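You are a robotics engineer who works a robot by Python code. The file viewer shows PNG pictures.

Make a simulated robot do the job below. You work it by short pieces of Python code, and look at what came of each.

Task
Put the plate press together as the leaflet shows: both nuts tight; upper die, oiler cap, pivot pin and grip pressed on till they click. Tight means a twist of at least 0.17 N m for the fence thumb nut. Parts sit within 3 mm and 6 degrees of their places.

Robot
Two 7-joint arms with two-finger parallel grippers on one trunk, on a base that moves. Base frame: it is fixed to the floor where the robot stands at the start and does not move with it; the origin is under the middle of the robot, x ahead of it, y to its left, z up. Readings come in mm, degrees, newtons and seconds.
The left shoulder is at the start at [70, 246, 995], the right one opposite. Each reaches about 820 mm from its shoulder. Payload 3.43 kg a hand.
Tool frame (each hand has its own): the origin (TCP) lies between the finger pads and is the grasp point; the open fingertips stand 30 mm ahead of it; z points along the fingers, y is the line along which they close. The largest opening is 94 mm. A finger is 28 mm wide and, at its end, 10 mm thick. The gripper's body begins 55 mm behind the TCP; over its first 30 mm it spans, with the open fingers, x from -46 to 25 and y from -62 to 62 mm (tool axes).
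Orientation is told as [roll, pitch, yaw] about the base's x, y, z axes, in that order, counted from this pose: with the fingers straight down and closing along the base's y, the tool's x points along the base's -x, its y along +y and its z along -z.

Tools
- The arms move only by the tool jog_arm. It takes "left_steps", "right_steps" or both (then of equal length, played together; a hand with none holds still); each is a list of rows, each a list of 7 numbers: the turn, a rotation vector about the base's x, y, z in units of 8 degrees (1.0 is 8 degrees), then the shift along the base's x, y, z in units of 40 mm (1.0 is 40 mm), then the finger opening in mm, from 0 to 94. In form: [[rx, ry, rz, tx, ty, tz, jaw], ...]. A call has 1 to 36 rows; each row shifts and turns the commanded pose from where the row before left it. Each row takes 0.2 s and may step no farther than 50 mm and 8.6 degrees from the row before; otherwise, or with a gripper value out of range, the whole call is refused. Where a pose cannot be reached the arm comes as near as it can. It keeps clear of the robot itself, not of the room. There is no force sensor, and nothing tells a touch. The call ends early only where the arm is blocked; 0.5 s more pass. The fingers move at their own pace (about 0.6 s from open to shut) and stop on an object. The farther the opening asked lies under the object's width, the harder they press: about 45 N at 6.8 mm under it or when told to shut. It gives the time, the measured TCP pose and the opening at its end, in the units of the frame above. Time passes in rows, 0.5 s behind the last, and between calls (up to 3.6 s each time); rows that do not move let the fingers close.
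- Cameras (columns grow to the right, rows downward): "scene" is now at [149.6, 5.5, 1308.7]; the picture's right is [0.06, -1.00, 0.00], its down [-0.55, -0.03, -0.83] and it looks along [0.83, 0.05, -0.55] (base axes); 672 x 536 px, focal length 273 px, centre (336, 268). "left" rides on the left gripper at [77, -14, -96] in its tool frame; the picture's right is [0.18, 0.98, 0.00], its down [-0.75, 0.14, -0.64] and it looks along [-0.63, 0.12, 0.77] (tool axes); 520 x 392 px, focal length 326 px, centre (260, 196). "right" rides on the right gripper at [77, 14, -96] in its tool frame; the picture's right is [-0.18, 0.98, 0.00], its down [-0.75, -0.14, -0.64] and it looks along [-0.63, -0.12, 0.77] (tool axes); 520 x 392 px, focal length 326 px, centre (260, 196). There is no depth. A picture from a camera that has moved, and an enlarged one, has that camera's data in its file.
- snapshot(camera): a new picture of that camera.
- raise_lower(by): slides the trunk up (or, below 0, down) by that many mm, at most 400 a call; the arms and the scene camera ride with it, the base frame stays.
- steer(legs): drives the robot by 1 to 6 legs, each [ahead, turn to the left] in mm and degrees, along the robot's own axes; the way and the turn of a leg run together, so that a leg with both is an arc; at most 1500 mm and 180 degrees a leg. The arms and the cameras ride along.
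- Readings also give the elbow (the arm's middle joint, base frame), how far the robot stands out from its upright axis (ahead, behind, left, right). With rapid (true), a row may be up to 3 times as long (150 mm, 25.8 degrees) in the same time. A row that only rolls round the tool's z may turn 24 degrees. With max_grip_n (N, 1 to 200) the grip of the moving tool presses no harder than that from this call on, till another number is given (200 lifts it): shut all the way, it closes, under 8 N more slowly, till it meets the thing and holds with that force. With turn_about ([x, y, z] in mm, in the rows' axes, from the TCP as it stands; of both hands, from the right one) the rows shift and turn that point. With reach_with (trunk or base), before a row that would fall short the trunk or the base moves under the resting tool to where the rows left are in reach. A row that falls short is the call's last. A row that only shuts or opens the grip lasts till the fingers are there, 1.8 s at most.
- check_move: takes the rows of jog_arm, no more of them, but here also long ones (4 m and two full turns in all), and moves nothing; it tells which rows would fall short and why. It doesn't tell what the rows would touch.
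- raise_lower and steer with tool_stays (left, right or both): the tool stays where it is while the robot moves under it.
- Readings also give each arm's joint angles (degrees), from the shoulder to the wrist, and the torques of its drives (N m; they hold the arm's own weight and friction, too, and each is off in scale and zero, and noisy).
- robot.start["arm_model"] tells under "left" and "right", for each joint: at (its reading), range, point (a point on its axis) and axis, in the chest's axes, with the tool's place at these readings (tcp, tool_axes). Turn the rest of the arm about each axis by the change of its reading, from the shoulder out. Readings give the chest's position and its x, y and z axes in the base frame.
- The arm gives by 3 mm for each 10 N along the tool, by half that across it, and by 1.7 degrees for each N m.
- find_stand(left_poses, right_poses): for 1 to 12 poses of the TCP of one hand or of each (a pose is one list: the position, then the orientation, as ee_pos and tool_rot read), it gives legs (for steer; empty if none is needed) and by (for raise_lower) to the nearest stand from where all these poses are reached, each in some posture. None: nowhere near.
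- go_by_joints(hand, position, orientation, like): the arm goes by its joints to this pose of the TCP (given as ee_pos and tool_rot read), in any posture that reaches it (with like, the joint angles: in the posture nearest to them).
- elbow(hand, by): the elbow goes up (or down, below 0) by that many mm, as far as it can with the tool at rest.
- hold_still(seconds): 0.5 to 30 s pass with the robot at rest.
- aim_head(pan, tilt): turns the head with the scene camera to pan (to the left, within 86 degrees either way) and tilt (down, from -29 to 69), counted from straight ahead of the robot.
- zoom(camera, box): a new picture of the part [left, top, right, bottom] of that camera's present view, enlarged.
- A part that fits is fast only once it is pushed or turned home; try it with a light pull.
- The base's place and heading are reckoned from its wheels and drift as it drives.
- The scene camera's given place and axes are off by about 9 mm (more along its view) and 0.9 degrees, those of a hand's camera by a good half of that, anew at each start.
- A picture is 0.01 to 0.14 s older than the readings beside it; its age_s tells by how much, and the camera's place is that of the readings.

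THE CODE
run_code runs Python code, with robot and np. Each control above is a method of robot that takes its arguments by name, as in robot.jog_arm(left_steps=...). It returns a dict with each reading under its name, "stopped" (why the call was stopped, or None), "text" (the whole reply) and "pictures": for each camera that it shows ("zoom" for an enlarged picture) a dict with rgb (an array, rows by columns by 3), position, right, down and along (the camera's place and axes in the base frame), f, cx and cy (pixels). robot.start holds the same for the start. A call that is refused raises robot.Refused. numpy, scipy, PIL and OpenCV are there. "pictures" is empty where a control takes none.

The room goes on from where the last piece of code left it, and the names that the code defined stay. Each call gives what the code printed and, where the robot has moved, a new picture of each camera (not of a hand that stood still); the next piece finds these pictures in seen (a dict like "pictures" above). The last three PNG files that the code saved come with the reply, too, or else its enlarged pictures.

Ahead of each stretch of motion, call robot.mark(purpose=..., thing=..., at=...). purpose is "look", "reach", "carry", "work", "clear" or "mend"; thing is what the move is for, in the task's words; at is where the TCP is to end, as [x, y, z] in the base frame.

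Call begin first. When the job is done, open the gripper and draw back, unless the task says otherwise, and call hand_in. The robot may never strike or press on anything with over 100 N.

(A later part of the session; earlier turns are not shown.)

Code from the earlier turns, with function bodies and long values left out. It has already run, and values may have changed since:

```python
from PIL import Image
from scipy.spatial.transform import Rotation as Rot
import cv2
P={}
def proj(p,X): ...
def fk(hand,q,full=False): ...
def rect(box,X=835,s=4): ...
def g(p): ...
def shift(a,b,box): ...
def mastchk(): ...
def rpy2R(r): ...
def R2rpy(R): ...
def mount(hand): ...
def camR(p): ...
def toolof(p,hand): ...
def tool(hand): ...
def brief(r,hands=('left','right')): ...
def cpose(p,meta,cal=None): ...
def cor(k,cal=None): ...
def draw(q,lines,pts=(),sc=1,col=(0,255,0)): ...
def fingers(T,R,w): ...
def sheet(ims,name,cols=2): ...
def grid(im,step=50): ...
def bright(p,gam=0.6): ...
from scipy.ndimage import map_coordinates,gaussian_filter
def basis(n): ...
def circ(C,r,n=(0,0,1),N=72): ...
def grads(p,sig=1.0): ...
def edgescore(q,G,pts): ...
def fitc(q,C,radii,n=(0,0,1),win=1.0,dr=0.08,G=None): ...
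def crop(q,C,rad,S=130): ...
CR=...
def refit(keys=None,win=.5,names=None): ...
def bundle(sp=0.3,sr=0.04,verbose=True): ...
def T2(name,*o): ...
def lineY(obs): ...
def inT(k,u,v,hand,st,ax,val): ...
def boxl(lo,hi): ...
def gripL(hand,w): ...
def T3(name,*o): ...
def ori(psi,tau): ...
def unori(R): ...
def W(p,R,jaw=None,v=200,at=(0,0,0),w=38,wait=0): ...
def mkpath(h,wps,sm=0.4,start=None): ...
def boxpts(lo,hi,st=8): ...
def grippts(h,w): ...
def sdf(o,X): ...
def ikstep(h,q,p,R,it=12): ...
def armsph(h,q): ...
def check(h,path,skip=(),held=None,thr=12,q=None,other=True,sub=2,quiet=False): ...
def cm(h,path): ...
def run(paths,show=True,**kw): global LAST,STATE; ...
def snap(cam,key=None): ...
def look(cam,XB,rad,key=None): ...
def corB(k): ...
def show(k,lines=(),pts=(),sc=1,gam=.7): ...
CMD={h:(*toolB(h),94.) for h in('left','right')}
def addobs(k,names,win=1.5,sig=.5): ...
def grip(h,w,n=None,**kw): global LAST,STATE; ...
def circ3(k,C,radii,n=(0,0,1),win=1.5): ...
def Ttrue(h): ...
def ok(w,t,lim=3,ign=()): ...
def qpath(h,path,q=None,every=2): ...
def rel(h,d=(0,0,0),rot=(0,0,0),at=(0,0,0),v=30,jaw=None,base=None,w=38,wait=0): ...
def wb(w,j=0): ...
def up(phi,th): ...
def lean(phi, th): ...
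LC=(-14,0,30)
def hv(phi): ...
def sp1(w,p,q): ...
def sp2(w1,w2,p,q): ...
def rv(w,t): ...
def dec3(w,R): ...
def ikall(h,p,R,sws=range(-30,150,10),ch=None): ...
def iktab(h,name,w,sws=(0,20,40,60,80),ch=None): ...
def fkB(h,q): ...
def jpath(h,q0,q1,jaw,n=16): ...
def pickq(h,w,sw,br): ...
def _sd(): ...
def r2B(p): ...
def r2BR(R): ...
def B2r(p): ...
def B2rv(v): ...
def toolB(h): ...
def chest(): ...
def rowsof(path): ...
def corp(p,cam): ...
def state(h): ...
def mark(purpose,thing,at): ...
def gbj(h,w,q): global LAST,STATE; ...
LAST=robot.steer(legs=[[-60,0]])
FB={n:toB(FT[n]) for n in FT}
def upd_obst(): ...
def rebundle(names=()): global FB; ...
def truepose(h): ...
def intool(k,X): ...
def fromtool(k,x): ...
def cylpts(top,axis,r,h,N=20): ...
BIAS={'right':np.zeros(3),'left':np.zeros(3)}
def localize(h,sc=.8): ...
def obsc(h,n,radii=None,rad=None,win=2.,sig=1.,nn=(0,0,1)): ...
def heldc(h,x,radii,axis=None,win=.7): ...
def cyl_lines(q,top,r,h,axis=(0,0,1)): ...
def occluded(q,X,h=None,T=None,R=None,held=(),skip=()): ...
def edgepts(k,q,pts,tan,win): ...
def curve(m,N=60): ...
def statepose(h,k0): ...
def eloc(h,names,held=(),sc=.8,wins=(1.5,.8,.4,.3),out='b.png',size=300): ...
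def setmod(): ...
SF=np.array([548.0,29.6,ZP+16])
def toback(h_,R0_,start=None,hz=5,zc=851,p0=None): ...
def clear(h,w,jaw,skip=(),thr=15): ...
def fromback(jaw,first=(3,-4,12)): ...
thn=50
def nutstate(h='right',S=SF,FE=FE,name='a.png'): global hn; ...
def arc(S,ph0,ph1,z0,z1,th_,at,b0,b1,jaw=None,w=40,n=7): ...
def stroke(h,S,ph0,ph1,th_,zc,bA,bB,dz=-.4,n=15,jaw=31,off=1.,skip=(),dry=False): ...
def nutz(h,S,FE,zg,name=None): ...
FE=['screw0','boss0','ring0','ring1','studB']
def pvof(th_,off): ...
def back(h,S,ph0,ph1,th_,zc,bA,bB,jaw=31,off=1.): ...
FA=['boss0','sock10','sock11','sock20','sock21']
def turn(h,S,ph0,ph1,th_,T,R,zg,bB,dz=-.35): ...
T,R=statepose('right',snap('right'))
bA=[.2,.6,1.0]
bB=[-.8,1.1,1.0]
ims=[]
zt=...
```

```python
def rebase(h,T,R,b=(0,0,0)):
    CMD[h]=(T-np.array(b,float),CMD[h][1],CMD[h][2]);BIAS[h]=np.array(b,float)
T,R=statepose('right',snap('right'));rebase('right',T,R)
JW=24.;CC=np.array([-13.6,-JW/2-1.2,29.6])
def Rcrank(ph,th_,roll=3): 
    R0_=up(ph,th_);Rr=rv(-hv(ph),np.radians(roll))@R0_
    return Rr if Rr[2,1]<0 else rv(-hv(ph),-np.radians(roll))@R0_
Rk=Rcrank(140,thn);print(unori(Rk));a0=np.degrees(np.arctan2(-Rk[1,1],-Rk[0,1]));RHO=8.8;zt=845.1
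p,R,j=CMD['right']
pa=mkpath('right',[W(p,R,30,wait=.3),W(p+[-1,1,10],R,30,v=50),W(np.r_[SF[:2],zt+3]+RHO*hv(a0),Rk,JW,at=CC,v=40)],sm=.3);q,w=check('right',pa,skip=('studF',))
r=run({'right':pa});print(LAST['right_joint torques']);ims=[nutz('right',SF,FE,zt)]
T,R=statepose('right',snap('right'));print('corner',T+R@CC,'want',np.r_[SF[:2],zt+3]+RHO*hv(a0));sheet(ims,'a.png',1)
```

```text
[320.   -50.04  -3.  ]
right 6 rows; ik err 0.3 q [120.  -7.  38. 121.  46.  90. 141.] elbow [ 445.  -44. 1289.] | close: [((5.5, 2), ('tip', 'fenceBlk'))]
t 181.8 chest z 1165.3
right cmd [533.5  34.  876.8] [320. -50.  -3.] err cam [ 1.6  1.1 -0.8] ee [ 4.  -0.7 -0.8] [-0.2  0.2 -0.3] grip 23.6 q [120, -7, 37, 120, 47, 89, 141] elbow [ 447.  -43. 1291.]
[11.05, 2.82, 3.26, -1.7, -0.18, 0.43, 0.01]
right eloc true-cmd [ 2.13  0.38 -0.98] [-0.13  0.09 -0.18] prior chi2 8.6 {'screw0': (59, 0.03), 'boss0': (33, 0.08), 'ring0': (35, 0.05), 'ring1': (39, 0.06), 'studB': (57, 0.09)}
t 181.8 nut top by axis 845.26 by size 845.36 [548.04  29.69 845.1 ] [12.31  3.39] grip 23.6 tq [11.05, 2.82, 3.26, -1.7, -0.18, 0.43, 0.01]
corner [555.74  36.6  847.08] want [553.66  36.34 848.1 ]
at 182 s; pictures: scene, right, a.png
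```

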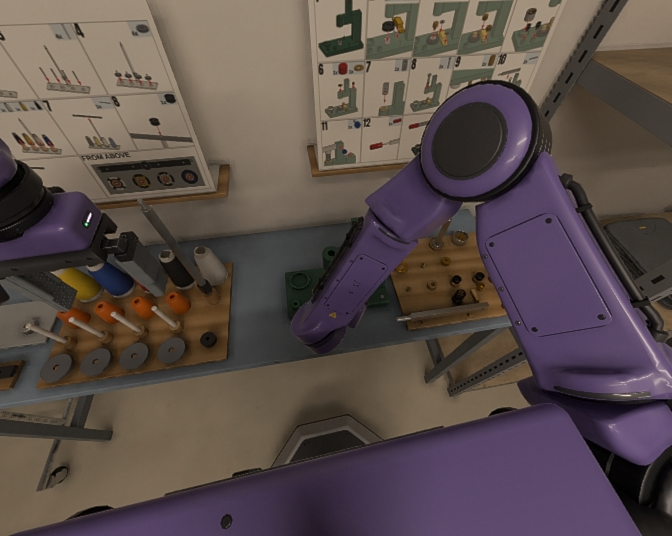

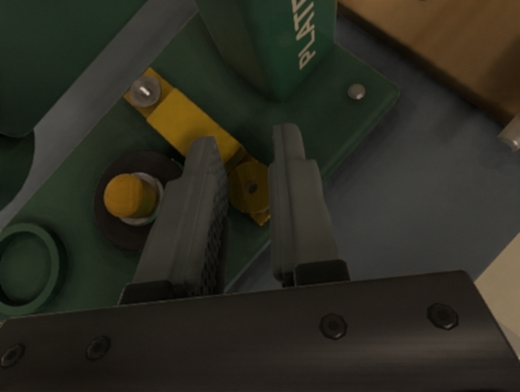

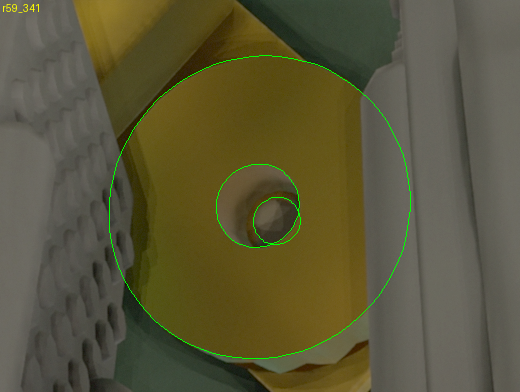

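```python
rebase('right',T,R)
def crank(h,S,a0,turns,z0,Rk,press=True,per=12,rho=RHO*1.04,pitch=1.0):
    p,R,j=CMD[h];path=[(p,R,j)]
    if press: path=mkpath(h,[W(np.r_[S[:2],z0]+RHO*hv(a0),Rk,at=CC,v=12)],sm=.2)
    n=int(round(turns*per))
    for i in range(1,n+1):
        a=a0-360*i/per;path.append((np.r_[S[:2],z0-pitch*i/per]+(rho if i<n else RHO)*hv(a)-Rk@CC,Rk,JW))
    return path
mark('work','front thumb nut',CMD['right'][0]-[0,0,5])
r=run({'right':crank('right',SF,a0,1,845.25-2.0,Rk)});ims=[nutz('right',SF,FE,844.4)]
T,R=statepose('right',snap('right'));print('corner',T+R@CC);sheet(ims,'a.png',1)
```

```text
t 185.2 chest z 1164.4
right cmd [533.5  34.  871. ] [320. -50.  -3.] err cam [-2.9 -0.4  2.3] ee [-1.  -1.4  1.9] [-0.  -0.3 -0.1] grip 23.6 q [120, -7, 38, 120, 45, 90, 142] elbow [ 450.  -43. 1286.]
right eloc true-cmd [-2.67 -0.36  3.1 ] [ 0.  -0.3 -0.1] prior chi2 17.5 {'screw0': (59, 0.04), 'boss0': (39, 0.07), 'ring0': (33, 0.04), 'ring1': (34, 0.04), 'studB': (57, 0.12)}
t 185.2 nut top by axis 845.39 by size 844.94 [548.33  29.73 844.4 ] [12.34  3.4 ] grip 23.6 tq [9.55, 2.71, 2.8, -0.45, 0.13, -0.24, -0.05]
corner [551.15  35.95 845.45]
at 185 s; pictures: scene, right, a.png
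```

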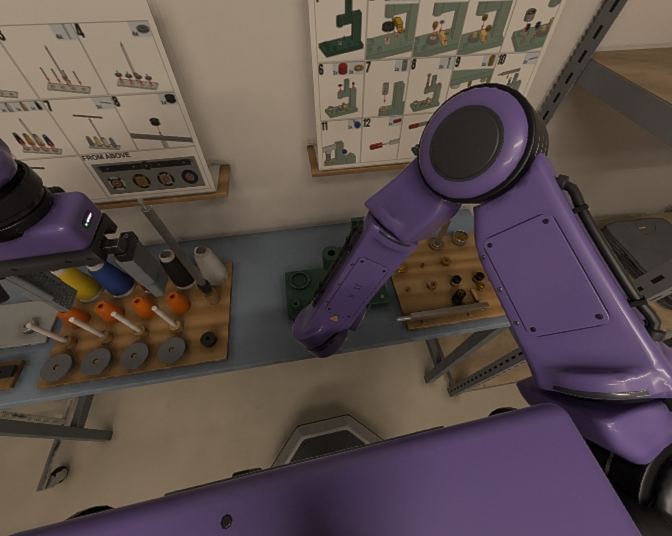

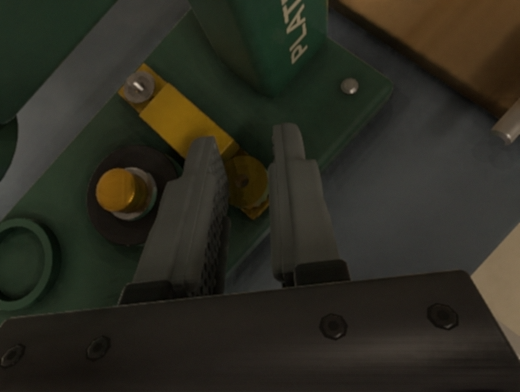

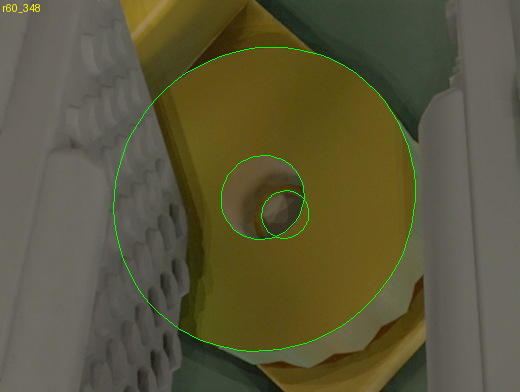

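```python
p,R_,j=CMD['right'];S2_=SF+[.8,.2,0]
r=run({'right':crank('right',S2_,a0,1,839.6,Rk,per=14,rho=10.2)});BIAS['right']=np.array([-2,0,5.]);ims=[nutz('right',SF,FE,844.4)]
T,R=statepose('right',snap('right'));print('corner',T+R@CC);sheet(ims,'a.png',1)
```

```text
t 189.0 chest z 1165.2
right cmd [534.3  34.2 867.3] [320. -50.  -3.] err cam [-2.1  0.4  5.6] ee [-1.5 -2.3  5. ] [ 0.1 -1.  -0.2] grip 23.7 q [120, -7, 37, 120, 45, 90, 143] elbow [ 446.  -39. 1284.]
right eloc true-cmd [-2.32 -0.32  5.52] [ 0.03 -0.72 -0.13] prior chi2 31.2 {'screw0': (59, 0.05), 'boss0': (39, 0.11), 'ring0': (35, 0.05), 'ring1': (36, 0.03), 'studB': (59, 0.13)}
t 189.0 nut top by axis 844.74 by size 844.31 [548.1   29.85 844.4 ] [12.28  3.39] grip 23.7 tq [6.62, 2.48, 1.62, 0.75, 0.62, -0.97, -0.13]
corner [552.5   36.19 844.37]
at 189 s; pictures: scene, a.png
```

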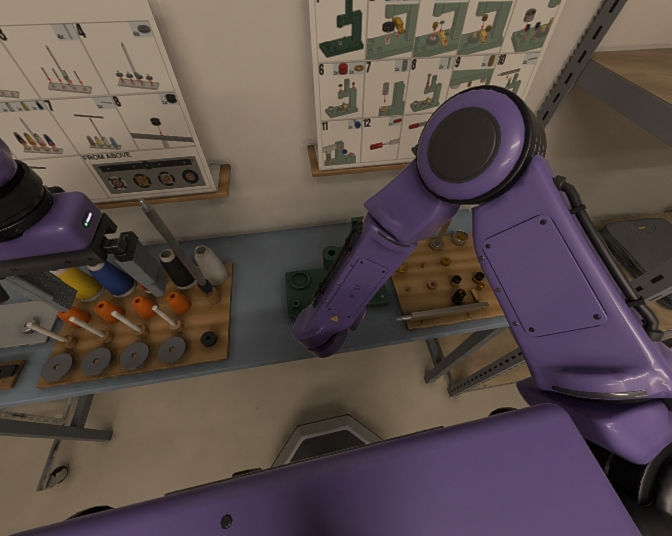

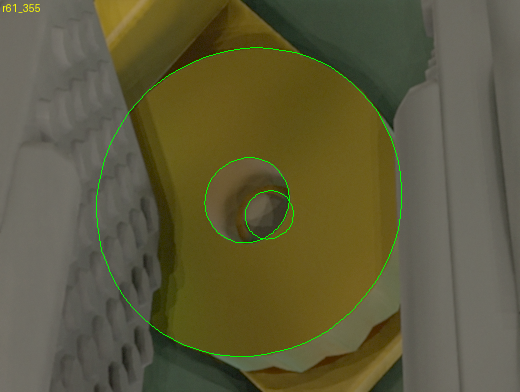

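```python
r=run({'right':crank('right',S2_,a0,2,838.6,Rk,press=False,per=14,rho=10.2,pitch=.9)});ims=[nutz('right',SF,FE,843.)]
T,R=statepose('right',snap('right'));print('corner',T+R@CC);sheet(ims,'a.png',1)
```

```text
t 195.0 chest z 1164.0
right cmd [534.3  34.2 865.5] [320. -50.  -3.] err cam [-16.5   0.    8.3] ee [-14.8  -0.2   6.7] [-0.2  0.2 -0.1] grip 22.1 q [120, -8, 38, 121, 46, 90, 143] elbow [ 445.  -39. 1286.]
right eloc true-cmd [-11.1   -0.52   7.89] [-0.2   0.05  0.14] prior chi2 107.7 {'screw0': (14, 0.11), 'boss0': (15, 0.16), 'ring0': (13, 0.06), 'ring1': (10, 0.1), 'studB': (52, 0.12)}
t 195.0 nut top by axis 841.92 by size 844.97 [547.6  28.3 843. ] [12.46  3.35] grip 22.1 tq [12.36, 4.9, -1.52, -9.89, -2.89, -1.46, 0.08]
corner [543.32  35.97 844.66]
at 195 s; pictures: scene, right, left, a.png
```

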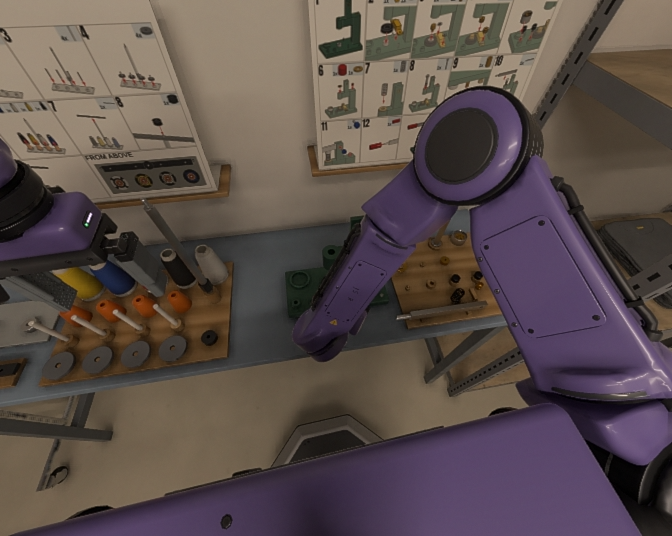

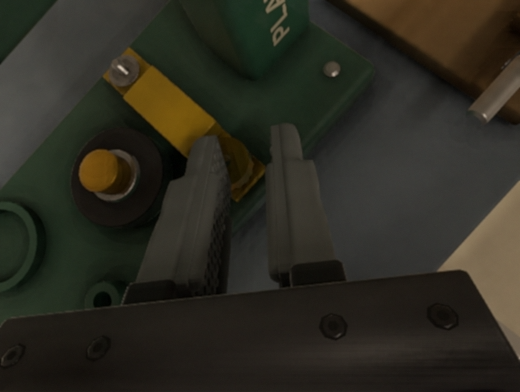

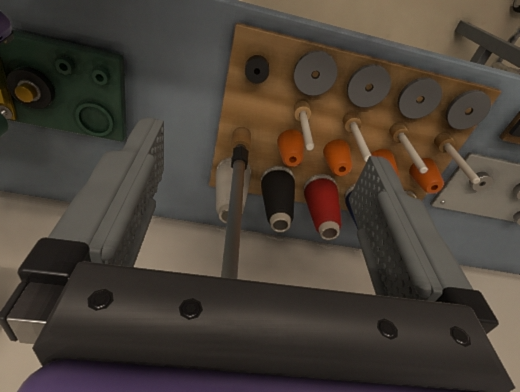

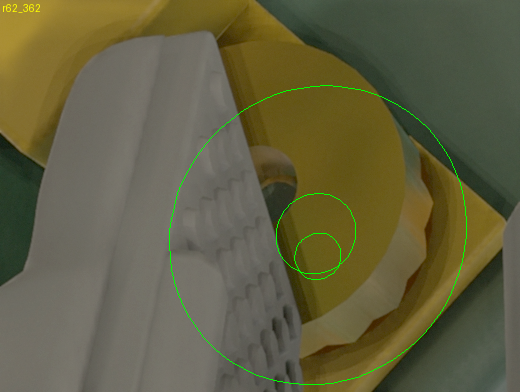

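```python
print(LAST['robot x, y, heading'],LAST['chest position'],LAST['stopped'])
mark('mend','front thumb nut',CMD['right'][0]+[-15,0,18])
w1=rel('right',[-12,0,7],v=25);r=run({'right':mkpath('right',[w1,rel('right',[-2,0,10],base=wb(w1),v=30)],sm=.2)});print(LAST['right_joint torques'],LAST['robot x, y, heading'],LAST['chest position'])
ks=look('scene',[600,100,860],110);show(ks,[circ(FB[n],CR[n][0]) for n in('guide','sock1','sock2','ring')]).save('a.png')
kl=look('left',[580,125,832],62);show(kl,[circ(FB[n],CR[n][0]) for n in('boss','sock1','sock2','ring')]).save('b.png')
k=look('right',[560,30,835],45);show(k,[circ(FB[n],CR[n][0]) for n in('boss','screw')]+[circ(SF+[0,0,5],12.3)]).save('c.png')
```

```text
[41.4, 171.5, 27.4] [35.1, 168.2, 1164.0] None
t 196.6 chest z 1164.3
right cmd [520.3  34.2 882.5] [320. -50.  -3.] err cam [-0.6 -0.9 -0.9] ee [ 0.  -2.2 -0.9] [-0.1  0.   0. ] grip 23.5 q [122, -7, 39, 123, 46, 91, 143] elbow [ 444.  -41. 1293.]
[11.2, 2.74, 3.62, -1.16, -0.13, 0.48, -0.02] [41.8, 171.7, 27.4] [42.1, 171.0, 1164.3]
at 197 s; pictures: scene, right, left, a.png, b.png, c.png
```

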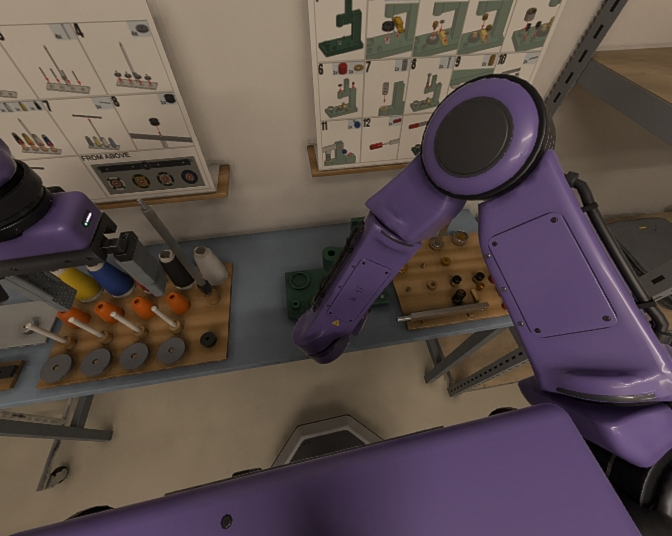

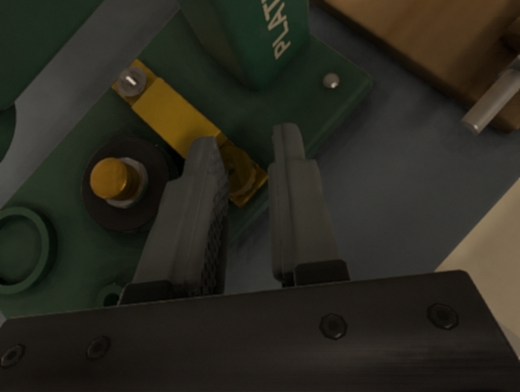

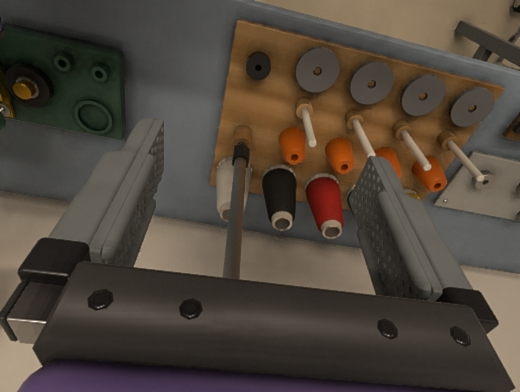

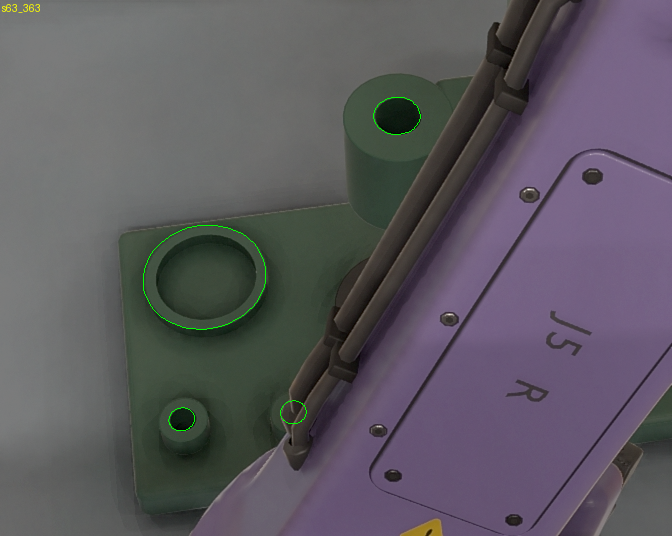

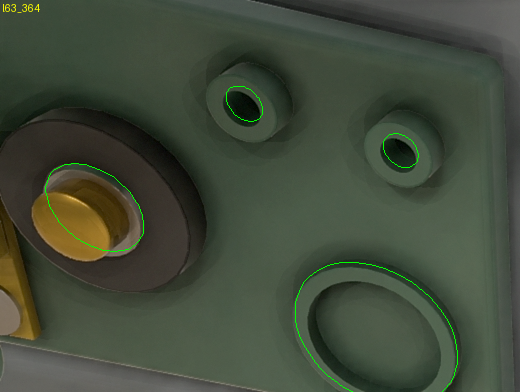

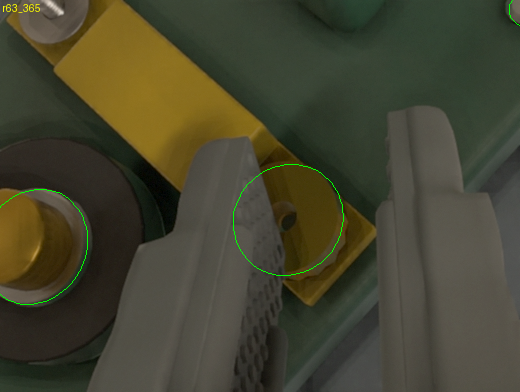

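```python
BIAS['right']=np.array([-.5,-1.,-.5]);pv=pvof(thn,.3)
pa=mkpath('right',[W(np.r_[SF[:2],850]-BIAS['right'],up(160,thn),30.5,at=pv,w=42),W(np.r_[SF[:2],848]-BIAS['right'],up(205,thn),30.5,at=pv,w=42),W(np.r_[SF[:2],836.2]-BIAS['right'],up(230,thn),30.5,at=pv,w=42,v=25)],sm=.3);q,w=check('right',pa,skip=('studF',))
mark('work','front thumb nut',pa[-1][0]);r=run({'right':pa});ims=[nutz('right',SF,FA,843.6)];T,R=statepose('right',snap('right'));print('pv',T+R@pv);sheet(ims,'a.png',1)
```

```text
right 13 rows; ik err 0.1 q [129.  11.   4. 132. -59.  52. 154.] elbow [ 432. -148. 1320.] | close: [((1.7, 13), ('tip', 'fenceBlk')), ((10.1, 13), ('tip', 'washF')), ((10.6, 13), ('tip', 'fenceP')), ((11.7, 13), ('body', 'column'))]
t 199.8 chest z 1162.5
right cmd [539.3  19.7 866.7] [ 50. -50.   0.] err cam [-2.5 -2.8 -0.8] ee [-0.  -2.4 -0.4] [-0.1 -0.  -0.1] grip 30.4 q [129, 11, 4, 132, -59, 52, 154] elbow [ 429. -151. 1320.]
right eloc true-cmd [-1.75 -2.05  0.28] [ 0.01 -0.02 -0.07] prior chi2 5.7 {'boss0': (39, 0.09), 'sock10': (59, 0.1), 'sock11': (40, 0.07), 'sock20': (59, 0.12), 'sock21': (57, 0.08)}
t 199.8 nut top by axis 844.54 by size 843.99 [548.09  29.85 843.6 ] [12.32  3.38] grip 30.4 tq [11.5, 0.02, 1.83, -0.88, -0.03, 0.61, 0.01]
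pv [546.77  28.54 836.99]
at 200 s; pictures: scene, right, a.png
```

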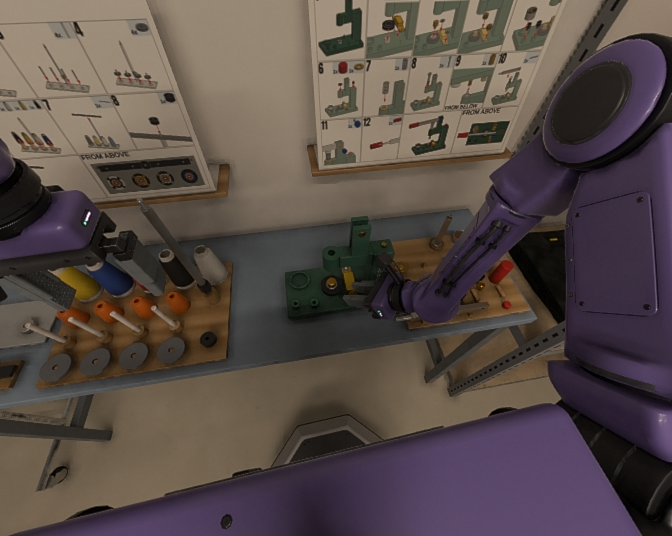

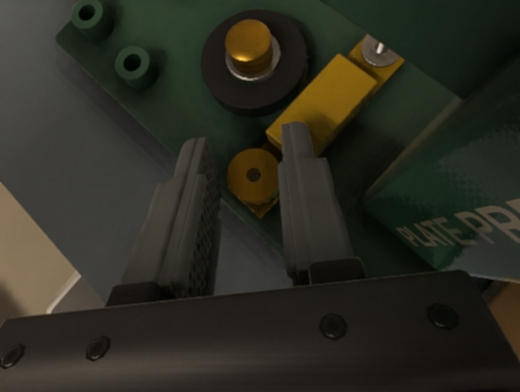

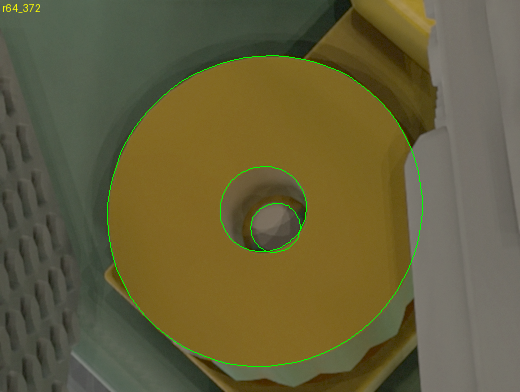

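```python
import io,contextlib
def quiet(f,*a,**k):
    with contextlib.redirect_stdout(io.StringIO()): return f(*a,**k)
def ribphase(k,S,zt):
    q=corB(k);th=np.radians(np.arange(0,360,.5));o=q['position'];az=np.arctan2(o[1]-S[1],o[0]-S[0]);m=np.cos(th-az)>.55;im=bright(P[k])['rgb'].astype(float);prof=0
    for rr in(11.9,12.3):
        X=np.stack([S[0]+rr*np.cos(th),S[1]+rr*np.sin(th),0*th+zt-10.5],1);uv=proj(q,X);prof=prof+map_coordinates(im[...,2],uv.T[::-1],order=1)
    prof=(prof-gaussian_filter(prof,30,mode='wrap'))*m;return [(N,round(abs((prof*np.exp(1j*N*th)).sum())),round(float(np.degrees(np.angle((prof*np.exp(1j*N*th)).sum()))/N),1)) for N in(18,20,22,24)]
def nutmeas(h,S,FEat,zg):
    T,R=quiet(eloc,h,FEat,held=[(CMD[h][1].T@(np.r_[S[:2],zg]-CMD[h][0]),CMD[h][1].T@[0,0,1.],12.4,14.3)],out=None,sc=1.5)
    k=look(h,np.r_[S[:2],zg],16);q=corB(k);C2,r2,sc_=circ3(k,np.r_[S[:2],zg],[12.28,3.36],win=1.0);o=q['position'];d=C2-o;s=((S[:2]-o[:2])@d[:2])/(d[:2]@d[:2])
    return T,R,(o+s*d)[2],(o+d*12.29/r2[0])[2],k
def halfA(h,S,ph0,ph1,th_,T,R,zc,db,n=15,off=.3,w=42):
    rebase(h,T,R);pv=pvof(th_,off);p,Rc,j=CMD[h];w0=W(np.r_[S[:2],zc],up(ph0,th_),at=pv);path=[CMD[h]]
    if np.linalg.norm(w0['p']-p)>.7: path+=[(w0['p'],w0['R'],j),(w0['p'],w0['R'],j)]
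    else: pv=Rc.T@(np.r_[S[:2],zc]-p)
    st=(path[-1][0],path[-1][1],0.);path+=mkpath(h,arc(S,ph0,ph1,zc,zc-.28*(ph0-ph1)/100,th_,pv,[0,0,0],db,w=w,n=5),sm=.3,start=st)
    return run({h:path},show=False,max_grip_n=n)
def halfB(h,S,ph0,ph1,th_,zc,db,jaw=30.5,off=.3,w=42):
    pv=pvof(th_,off);p,R,j=CMD[h];z0=(p+R@pv)[2]
    a=mkpath(h,[W(p,R,jaw,wait=.15)]+arc(S,ph1,ph0,z0,zc,th_,pv,db,[0,0,0],jaw,w=w,n=5),sm=.3);return run({h:[a[0]]+[(x[0],x[1],float(jaw)) for x in a[1:]]},show=False)
db=[-.4,1.2,0];ims=[];zg=843.7
for i in range(4):
    r=halfA('right',SF,230,131,thn,T,R,836.3,db);tq=LAST['right_joint torques'];g=LAST['right_grip_width'];e=toolB('right')[0]-CMD['right'][0]
    if r['stopped']: break
    r=halfB('right',SF,230,131,thn,836.3,db);zg-=.27;T,R,z1,z2,k=nutmeas('right',SF,FA,zg)
    print('t',LAST['time'],'tq',tq,'grip',g,'dev',e.round(1),'| z %.2f %.2f'%(z1,z2),'err',(T-CMD['right'][0]).round(1),ribphase(k,SF,zg));ims.append(show(k,gam=.55).resize((346,260)))
sheet(ims,'a.png',4)
```

```text
t 208.1 tq [12.3, 3.49, 3.3, -2.41, -0.09, 0.88, 0.16] grip 23.2 dev [ 0.4  0.6 -0.4] | z 844.67 844.06 err [ 0.1 -1.5 -1.3] [(18, 1026, 5.6), (20, 505, -0.3), (22, 349, -6.9), (24, 314, 2.2)]
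t 216.4 tq [11.85, 3.11, 4.73, -2.54, -0.24, 0.26, 0.06] grip 23.4 dev [-0.7  0.3  0.4] | z 844.54 843.93 err [ 0.7 -0.7  0.2] [(18, 977, 1.6), (20, 21, 1.4), (22, 592, 4.1), (24, 42, -5.2)]
t 224.8 tq [12.12, 2.1, 4.36, -3.34, -0.55, 0.19, 0.11] grip 23.2 dev [-0.9  1.9  0.2] | z 844.72 843.85 err [0.1 0.5 0.8] [(18, 1354, 3.5), (20, 1174, -2.2), (22, 1277, 5.4), (24, 529, -1.5)]
t 233.0 tq [11.9, 2.79, 5.39, -3.09, -0.55, -0.07, 0.12] grip 23.0 dev [-0.9  0.9 -0.6] | z 844.34 844.13 err [-0.3  0.1  0.3] [(18, 1454, 4.2), (20, 1130, -2.2), (22, 998, 5.9), (24, 543, -0.5)]
at 233 s; pictures: scene, a.png
```

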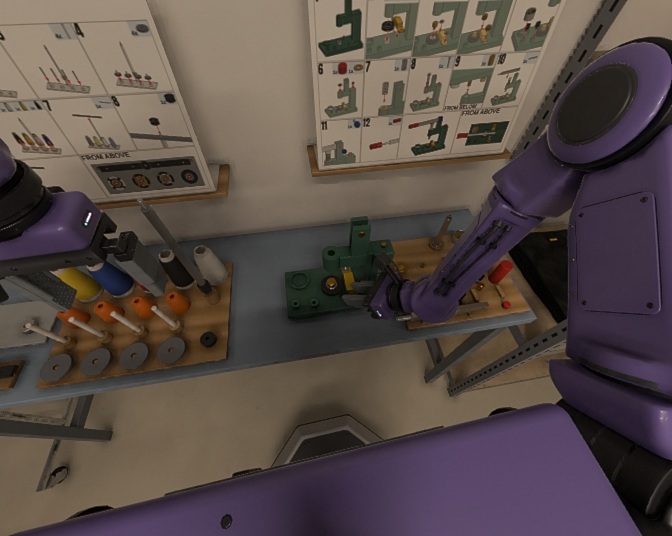

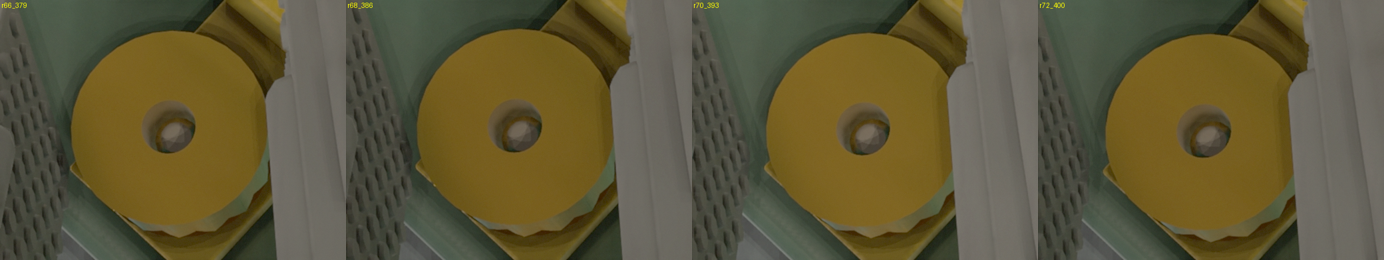

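```python
ims=[]
for k,S in(('r37_195',SF),('r59_341',None)):
    if S is None: continue
    q=corB(k)
    for z in(827.5,828,828.5,829):
        C2,r2,sc_=circ3(k,np.r_[S[:2],z],[10.05],win=1.);print(k,z,(C2-S).round(2),r2)
    ims.append(show(k,[circ(np.r_[S[:2],z],10.05) for z in(826,828.5)]))
k='s0a';q=crop(corB(k),FB['nut1']-[0,0,7],20,400);ims.append(draw(q,cyl_lines(q,FB['nut1'],12.3,11)+[circ(FB['nut1']-[0,0,15],8)]))
k='r5_71';q=crop(corB(k),FB['nut1']-[0,0,7],20,400);ims.append(draw(q,cyl_lines(q,FB['nut1'],12.3,11)+[circ(FB['nut1']-[0,0,15],8)]))
k='r5_71';q=crop(corB(k),FB['w2']-[0,0,3],14,400);ims.append(draw(q,cyl_lines(q,FB['w2'],10.05,2.5)))
sheet(ims,'a.png',2)
```

```text
r37_195 827.5 [ -1.36   0.35 -10.45] [9.88]
r37_195 828 [-0.91  0.24 -9.95] [9.85]
r37_195 828.5 [-0.46  0.14 -9.45] [9.81]
r37_195 829 [-0.    0.04 -8.95] [9.78]
at 233 s; pictures: a.png
```

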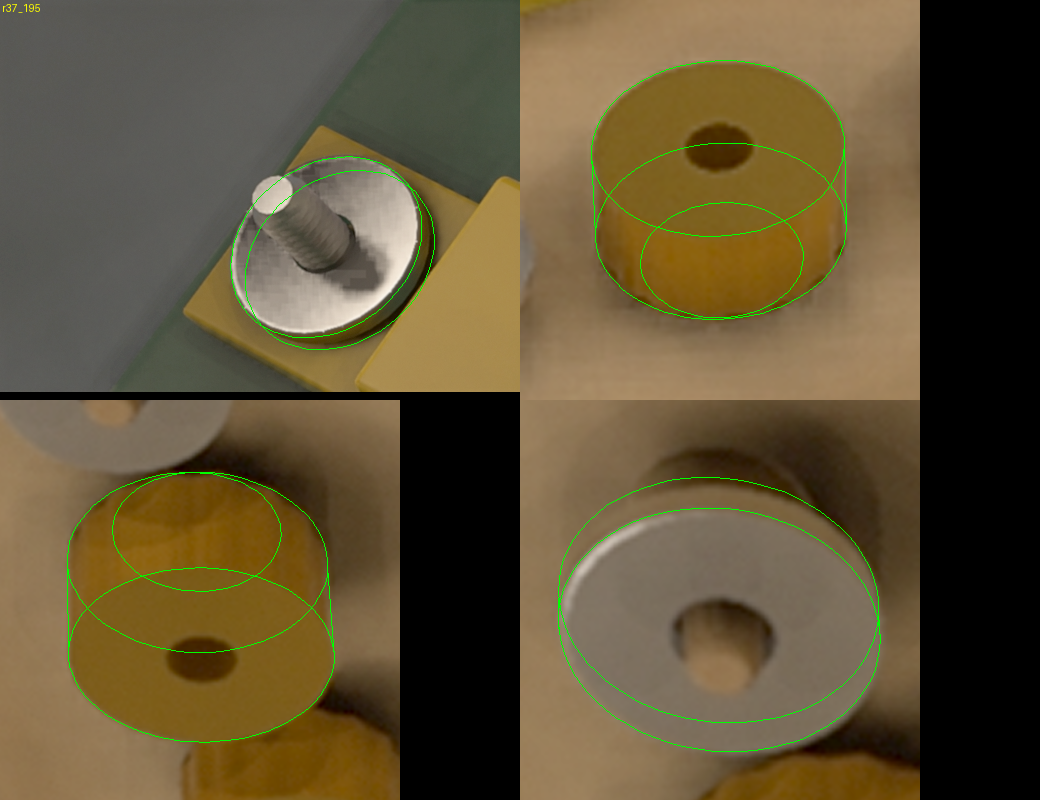

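```python
kb=k=look('right',np.r_[SF[:2],838],15)
r=halfA('right',SF,230,185,thn,T,R,836.3,[-.2,.5,.1],n=30,w=25);tqL=np.array(LAST['right_joint torques']);qL=np.array(LAST['right_joint angles']);state('right')
ka=look('right',np.r_[SF[:2],838],15)
grip('right',30.5);tqF=np.array(LAST['right_joint torques'])
def wrench(h,q,dt,pt):
    c,Rc=chest();T_,R_,pts,axs=fk(h,q,True);pts=pts@Rc.T+c;axs=axs@Rc.T;J=np.hstack([np.cross(axs,(np.array(pt)-pts)/1000),axs[:,2:3]]);sg=np.array([.6,.5,.4,.4,.12,.12,.03])
    x=np.linalg.lstsq(J/sg[:,None],dt/sg,rcond=None)[0];C=np.linalg.inv((J/sg[:,None]).T@(J/sg[:,None]));return x,np.sqrt(np.diag(C))
print(tqL,tqF,wrench('right',qL,tqL-tqF,np.r_[SF[:2],840]))
T,R,z1,z2,kc=nutmeas('right',SF,FA+['screw0'],843.8);print(z1,z2)
def topview(k,S,z,rad=15,N=400):
    q=corB(k);g_=np.linspace(rad,-rad,N);Y,X=np.meshgrid(g_,g_);uv=proj(q,np.stack([S[0]+X,S[1]+Y,0*X+z],-1)).astype(np.float32);return Image.fromarray(cv2.remap(bright(P[k],.5)['rgb'],uv[...,0],uv[...,1],cv2.INTER_CUBIC))
sheet([topview(k_,SF,833) for k_ in(kb,ka,kc)],'a.png',3)
```

```text
right cmd [533.8  28.2 866.4] [  5. -50.  -0.] err cam [ 2.5  0.9 -0.1] ee [ 3.4 -0.4 -1.3] [-0.   0.   0.1] grip 21.8 q [126, -4, 22, 135, 3, 74, 144] elbow [ 437.  -67. 1313.]
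t 237.2 None
right cmd [533.8  28.2 866.4] [  5. -50.  -0.] err cam [ 1.2  1.8 -1.1] ee [ 2.7 -0.1 -1.8] [ 0.  -0.  -0.2] grip 30.4 q [126, -4, 23, 135, 3, 74, 144] elbow [ 440.  -69. 1310.]
[ 9.55  1.12  4.04 -0.2  -0.26  0.22  0.18] [11.21  2.32  1.86 -0.39 -0.19  0.44  0.03] (array([-1.9 ,  2.65, -0.29, -0.2 ]), array([1.1 , 0.5 , 1.47, 0.04]))
844.3944728966577 843.9695288701503
at 237 s; pictures: scene, right, a.png
```

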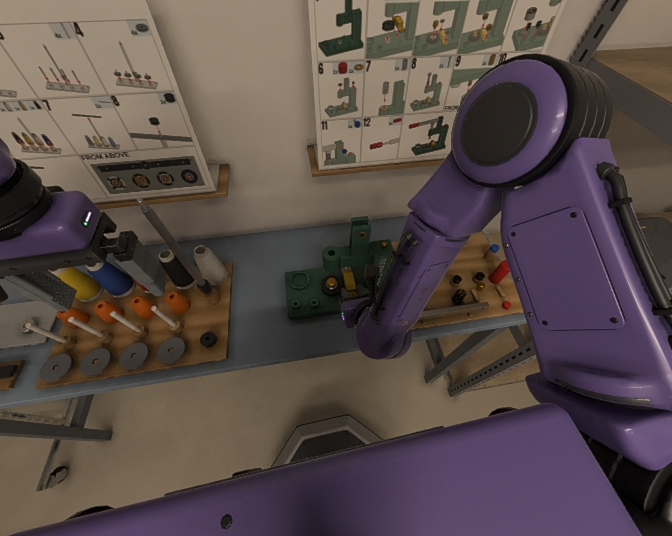

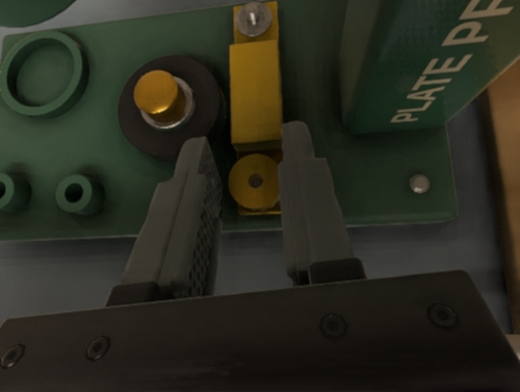

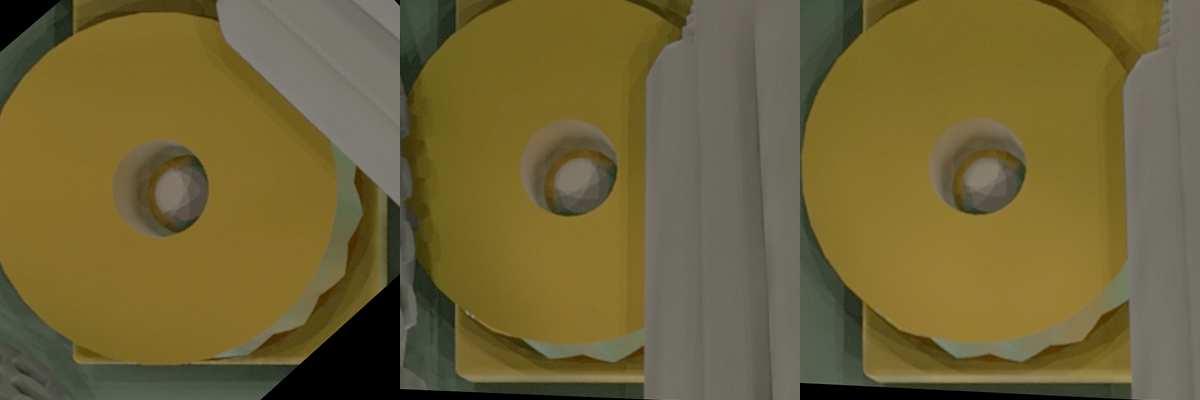

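```python
names=[n for n,v in globals().items() if callable(v) and getattr(v,'__module__',None) in (None,'__main__',globals().get('__name__')) and hasattr(v,'__code__')]
import os
print(sorted(os.listdir('.'))[:80])
k=snap('scene');sheet([show(k,sc=2)],'a.png',cols=1)
k=snap('right');sheet([show(k,sc=2)],'b.png',cols=1)
print(LAST['text'][:1500])
```

```text
['.link', '.mark', '.new', '.shown', 'a.png', 'b.png', 'c.png', 'now.json', 'pics', 'printed.txt']
time: 237.2
left_ee_pos: [249.7, 517.1, 1165.6]
left_tool_rot: [-0.1, -0.1, 27.0]
left_grip_width: 94.1
left_joint angles: [169.9, 54.2, 42.0, 126.9, -11.0, -107.6, 87.5]
left_joint torques: [7.61, -5.53, 5.74, -5.47, -0.1, 0.09, -0.07]
left_elbow: [-62.4, 647.9, 1341.9]
right_ee_pos: [474.7, 252.2, 864.6]
right_tool_rot: [0.1, 49.9, -150.1]
right_grip_width: 30.4
right_joint angles: [125.7, -3.6, 22.8, 135.3, 3.1, 74.0, 143.8]
right_joint torques: [11.21, 2.32, 1.86, -0.39, -0.19, 0.44, 0.03]
right_elbow: [428.1, 123.0, 1310.3]
right joints allow a turn about the tool's z of: [150.0, -30.0]
trunk travel left (down, up): [-744.0, 96.0]
robot x, y, heading: [41.7, 171.6, 27.4]
stands out: [455.0, 272.0, 546.0, 309.0]
chest position: [43.1, 170.6, 1163.7]
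chest axes: [[0.8899, 0.4562, -0.0002], [-0.4562, 0.8899, 0.0002], [0.0003, -0.0001, 1.0]]
head pan, tilt: [-11.9, 56.0]
at 237 s; pictures: a.png, b.png
```

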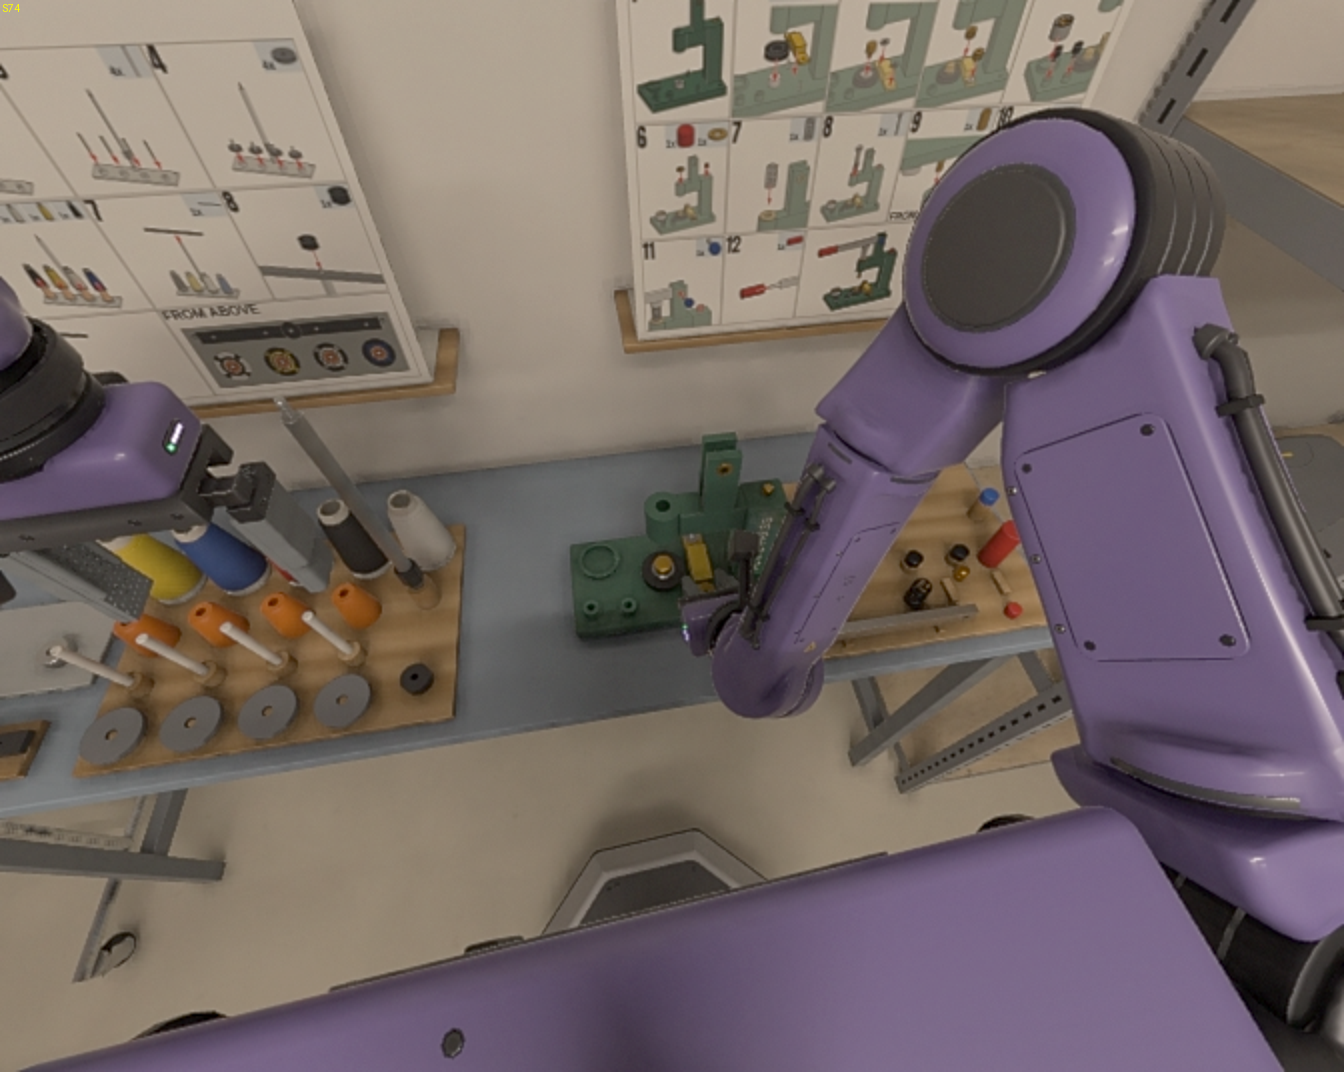

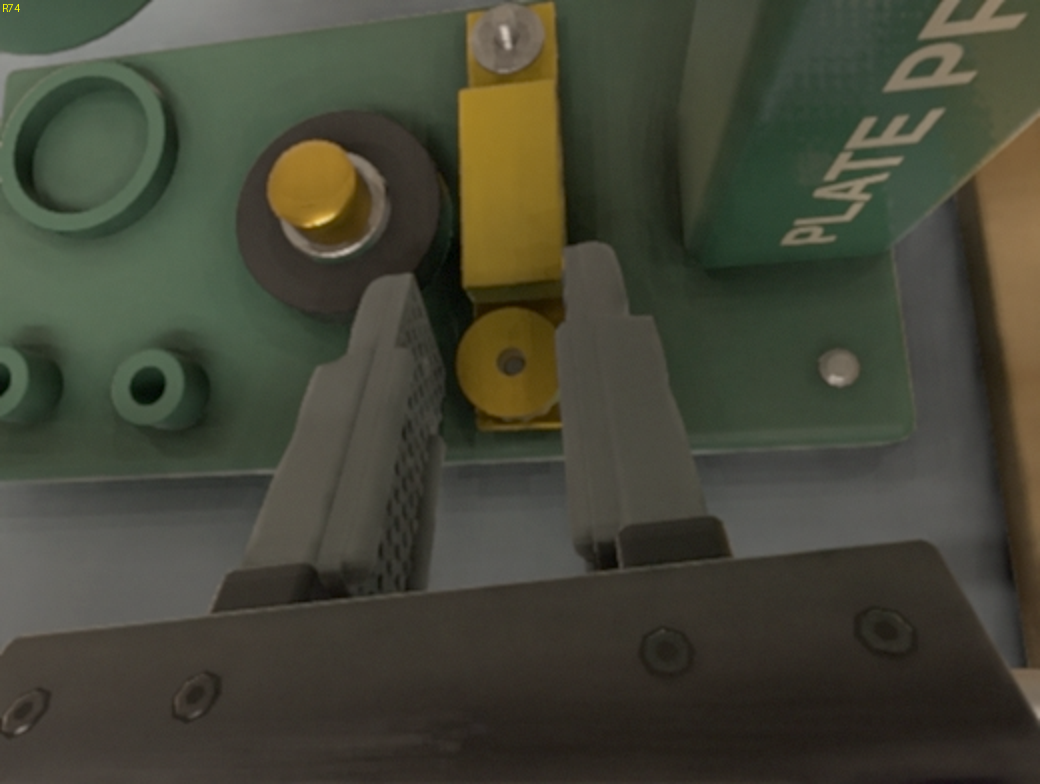

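```python
for n in ['FA','FE','zc','db','SF','SB','thw','LC','TIP']:
    print(n,globals().get(n))
T,R,za,zs,k=nutmeas('right',SF,FE,843.9)
print(T-CMD['right'][0],np.degrees(Rot.from_matrix(R@CMD['right'][1].T).as_rotvec()),za,zs)
print('corner',T+R@np.array(LC))
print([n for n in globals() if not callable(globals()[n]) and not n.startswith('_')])
```

```text
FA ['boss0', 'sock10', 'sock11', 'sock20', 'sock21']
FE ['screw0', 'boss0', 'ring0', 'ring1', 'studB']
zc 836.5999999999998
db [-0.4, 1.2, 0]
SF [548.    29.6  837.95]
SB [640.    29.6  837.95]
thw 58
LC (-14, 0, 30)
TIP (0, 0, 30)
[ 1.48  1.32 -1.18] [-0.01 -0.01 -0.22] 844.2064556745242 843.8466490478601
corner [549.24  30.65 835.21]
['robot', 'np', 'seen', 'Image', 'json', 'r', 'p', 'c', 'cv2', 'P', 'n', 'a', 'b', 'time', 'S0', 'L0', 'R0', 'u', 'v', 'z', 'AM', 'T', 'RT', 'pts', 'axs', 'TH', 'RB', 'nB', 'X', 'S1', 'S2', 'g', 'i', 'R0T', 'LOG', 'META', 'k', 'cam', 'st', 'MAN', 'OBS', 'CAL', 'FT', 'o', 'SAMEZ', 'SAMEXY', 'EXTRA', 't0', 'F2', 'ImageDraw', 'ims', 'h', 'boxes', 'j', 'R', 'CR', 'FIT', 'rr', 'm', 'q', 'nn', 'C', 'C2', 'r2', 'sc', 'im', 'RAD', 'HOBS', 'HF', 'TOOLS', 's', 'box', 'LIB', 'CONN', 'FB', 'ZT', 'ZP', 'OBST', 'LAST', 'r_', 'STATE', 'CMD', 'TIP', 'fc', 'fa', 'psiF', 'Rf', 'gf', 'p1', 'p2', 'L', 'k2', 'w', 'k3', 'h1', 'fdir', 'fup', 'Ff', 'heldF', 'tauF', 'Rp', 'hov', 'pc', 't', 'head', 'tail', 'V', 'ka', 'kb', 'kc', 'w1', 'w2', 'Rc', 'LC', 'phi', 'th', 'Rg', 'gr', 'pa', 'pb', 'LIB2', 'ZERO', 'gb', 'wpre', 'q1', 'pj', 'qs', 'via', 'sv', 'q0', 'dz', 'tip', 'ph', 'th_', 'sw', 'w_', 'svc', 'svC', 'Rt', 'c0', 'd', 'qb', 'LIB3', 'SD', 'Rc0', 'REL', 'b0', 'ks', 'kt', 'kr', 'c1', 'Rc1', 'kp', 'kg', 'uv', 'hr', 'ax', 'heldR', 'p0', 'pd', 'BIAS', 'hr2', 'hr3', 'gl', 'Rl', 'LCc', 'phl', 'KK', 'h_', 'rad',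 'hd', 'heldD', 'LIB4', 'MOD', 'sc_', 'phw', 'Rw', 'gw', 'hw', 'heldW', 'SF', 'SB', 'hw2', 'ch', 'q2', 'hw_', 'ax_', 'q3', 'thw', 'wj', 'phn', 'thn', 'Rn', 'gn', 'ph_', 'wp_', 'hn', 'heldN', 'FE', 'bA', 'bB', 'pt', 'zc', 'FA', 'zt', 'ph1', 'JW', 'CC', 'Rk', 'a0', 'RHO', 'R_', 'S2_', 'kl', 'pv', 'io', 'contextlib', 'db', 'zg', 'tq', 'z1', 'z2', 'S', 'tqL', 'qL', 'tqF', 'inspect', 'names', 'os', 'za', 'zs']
at 237 s; pictures: 793_zoom.png, 794_zoom.png, 796_zoom.png
```

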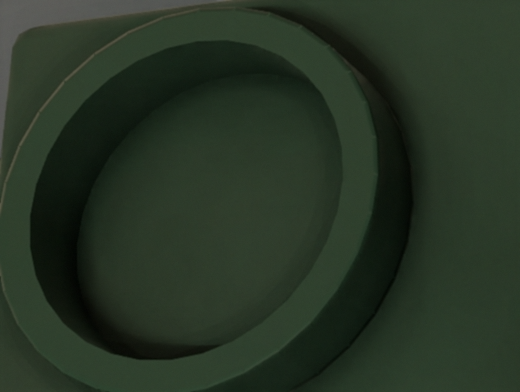

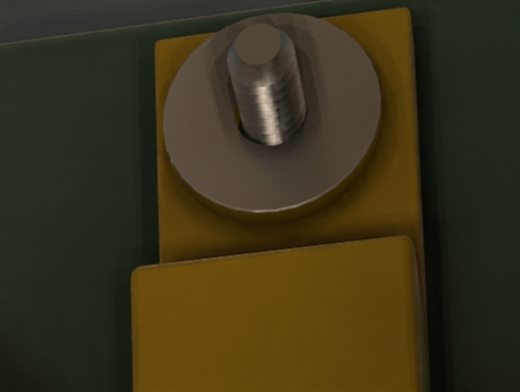

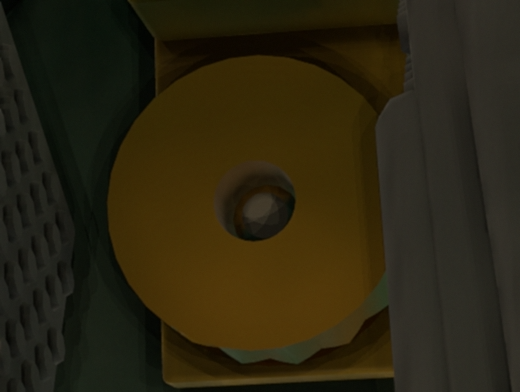

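```python
mark('work','front thumb nut',CMD['right'][0])
tq0=np.array(LAST['right_joint torques'])
r=halfA('right',SF,185,150,50,T,R,835.6,[-.2,.6,0],n=45,off=-1.0,w=35)
tqL=np.array(LAST['right_joint torques']);qL=np.array(LAST['right_joint angles']);print(tqL,qL,LAST['right_grip_width'])
T2_,R2_,za,zs,k=nutmeas('right',SF,FA,843.9);print(T2_-CMD['right'][0],np.degrees(Rot.from_matrix(R2_@CMD['right'][1].T).as_rotvec()),za,zs)
sheet([show(k,sc=1.3),show(snap('right'),sc=1.3)],'a.png')
```

```text
[10.07  2.46  4.19 -1.67 -0.13 -0.02  0.15] [119.7  -6.6  35.6 122.3  38.7  87.4 137.6] 22.5
[-0.98  0.74  0.84] [-0.15 -0.1   0.14] 843.0782017086541 844.0945073359194
at 240 s; pictures: scene, right, a.png
```

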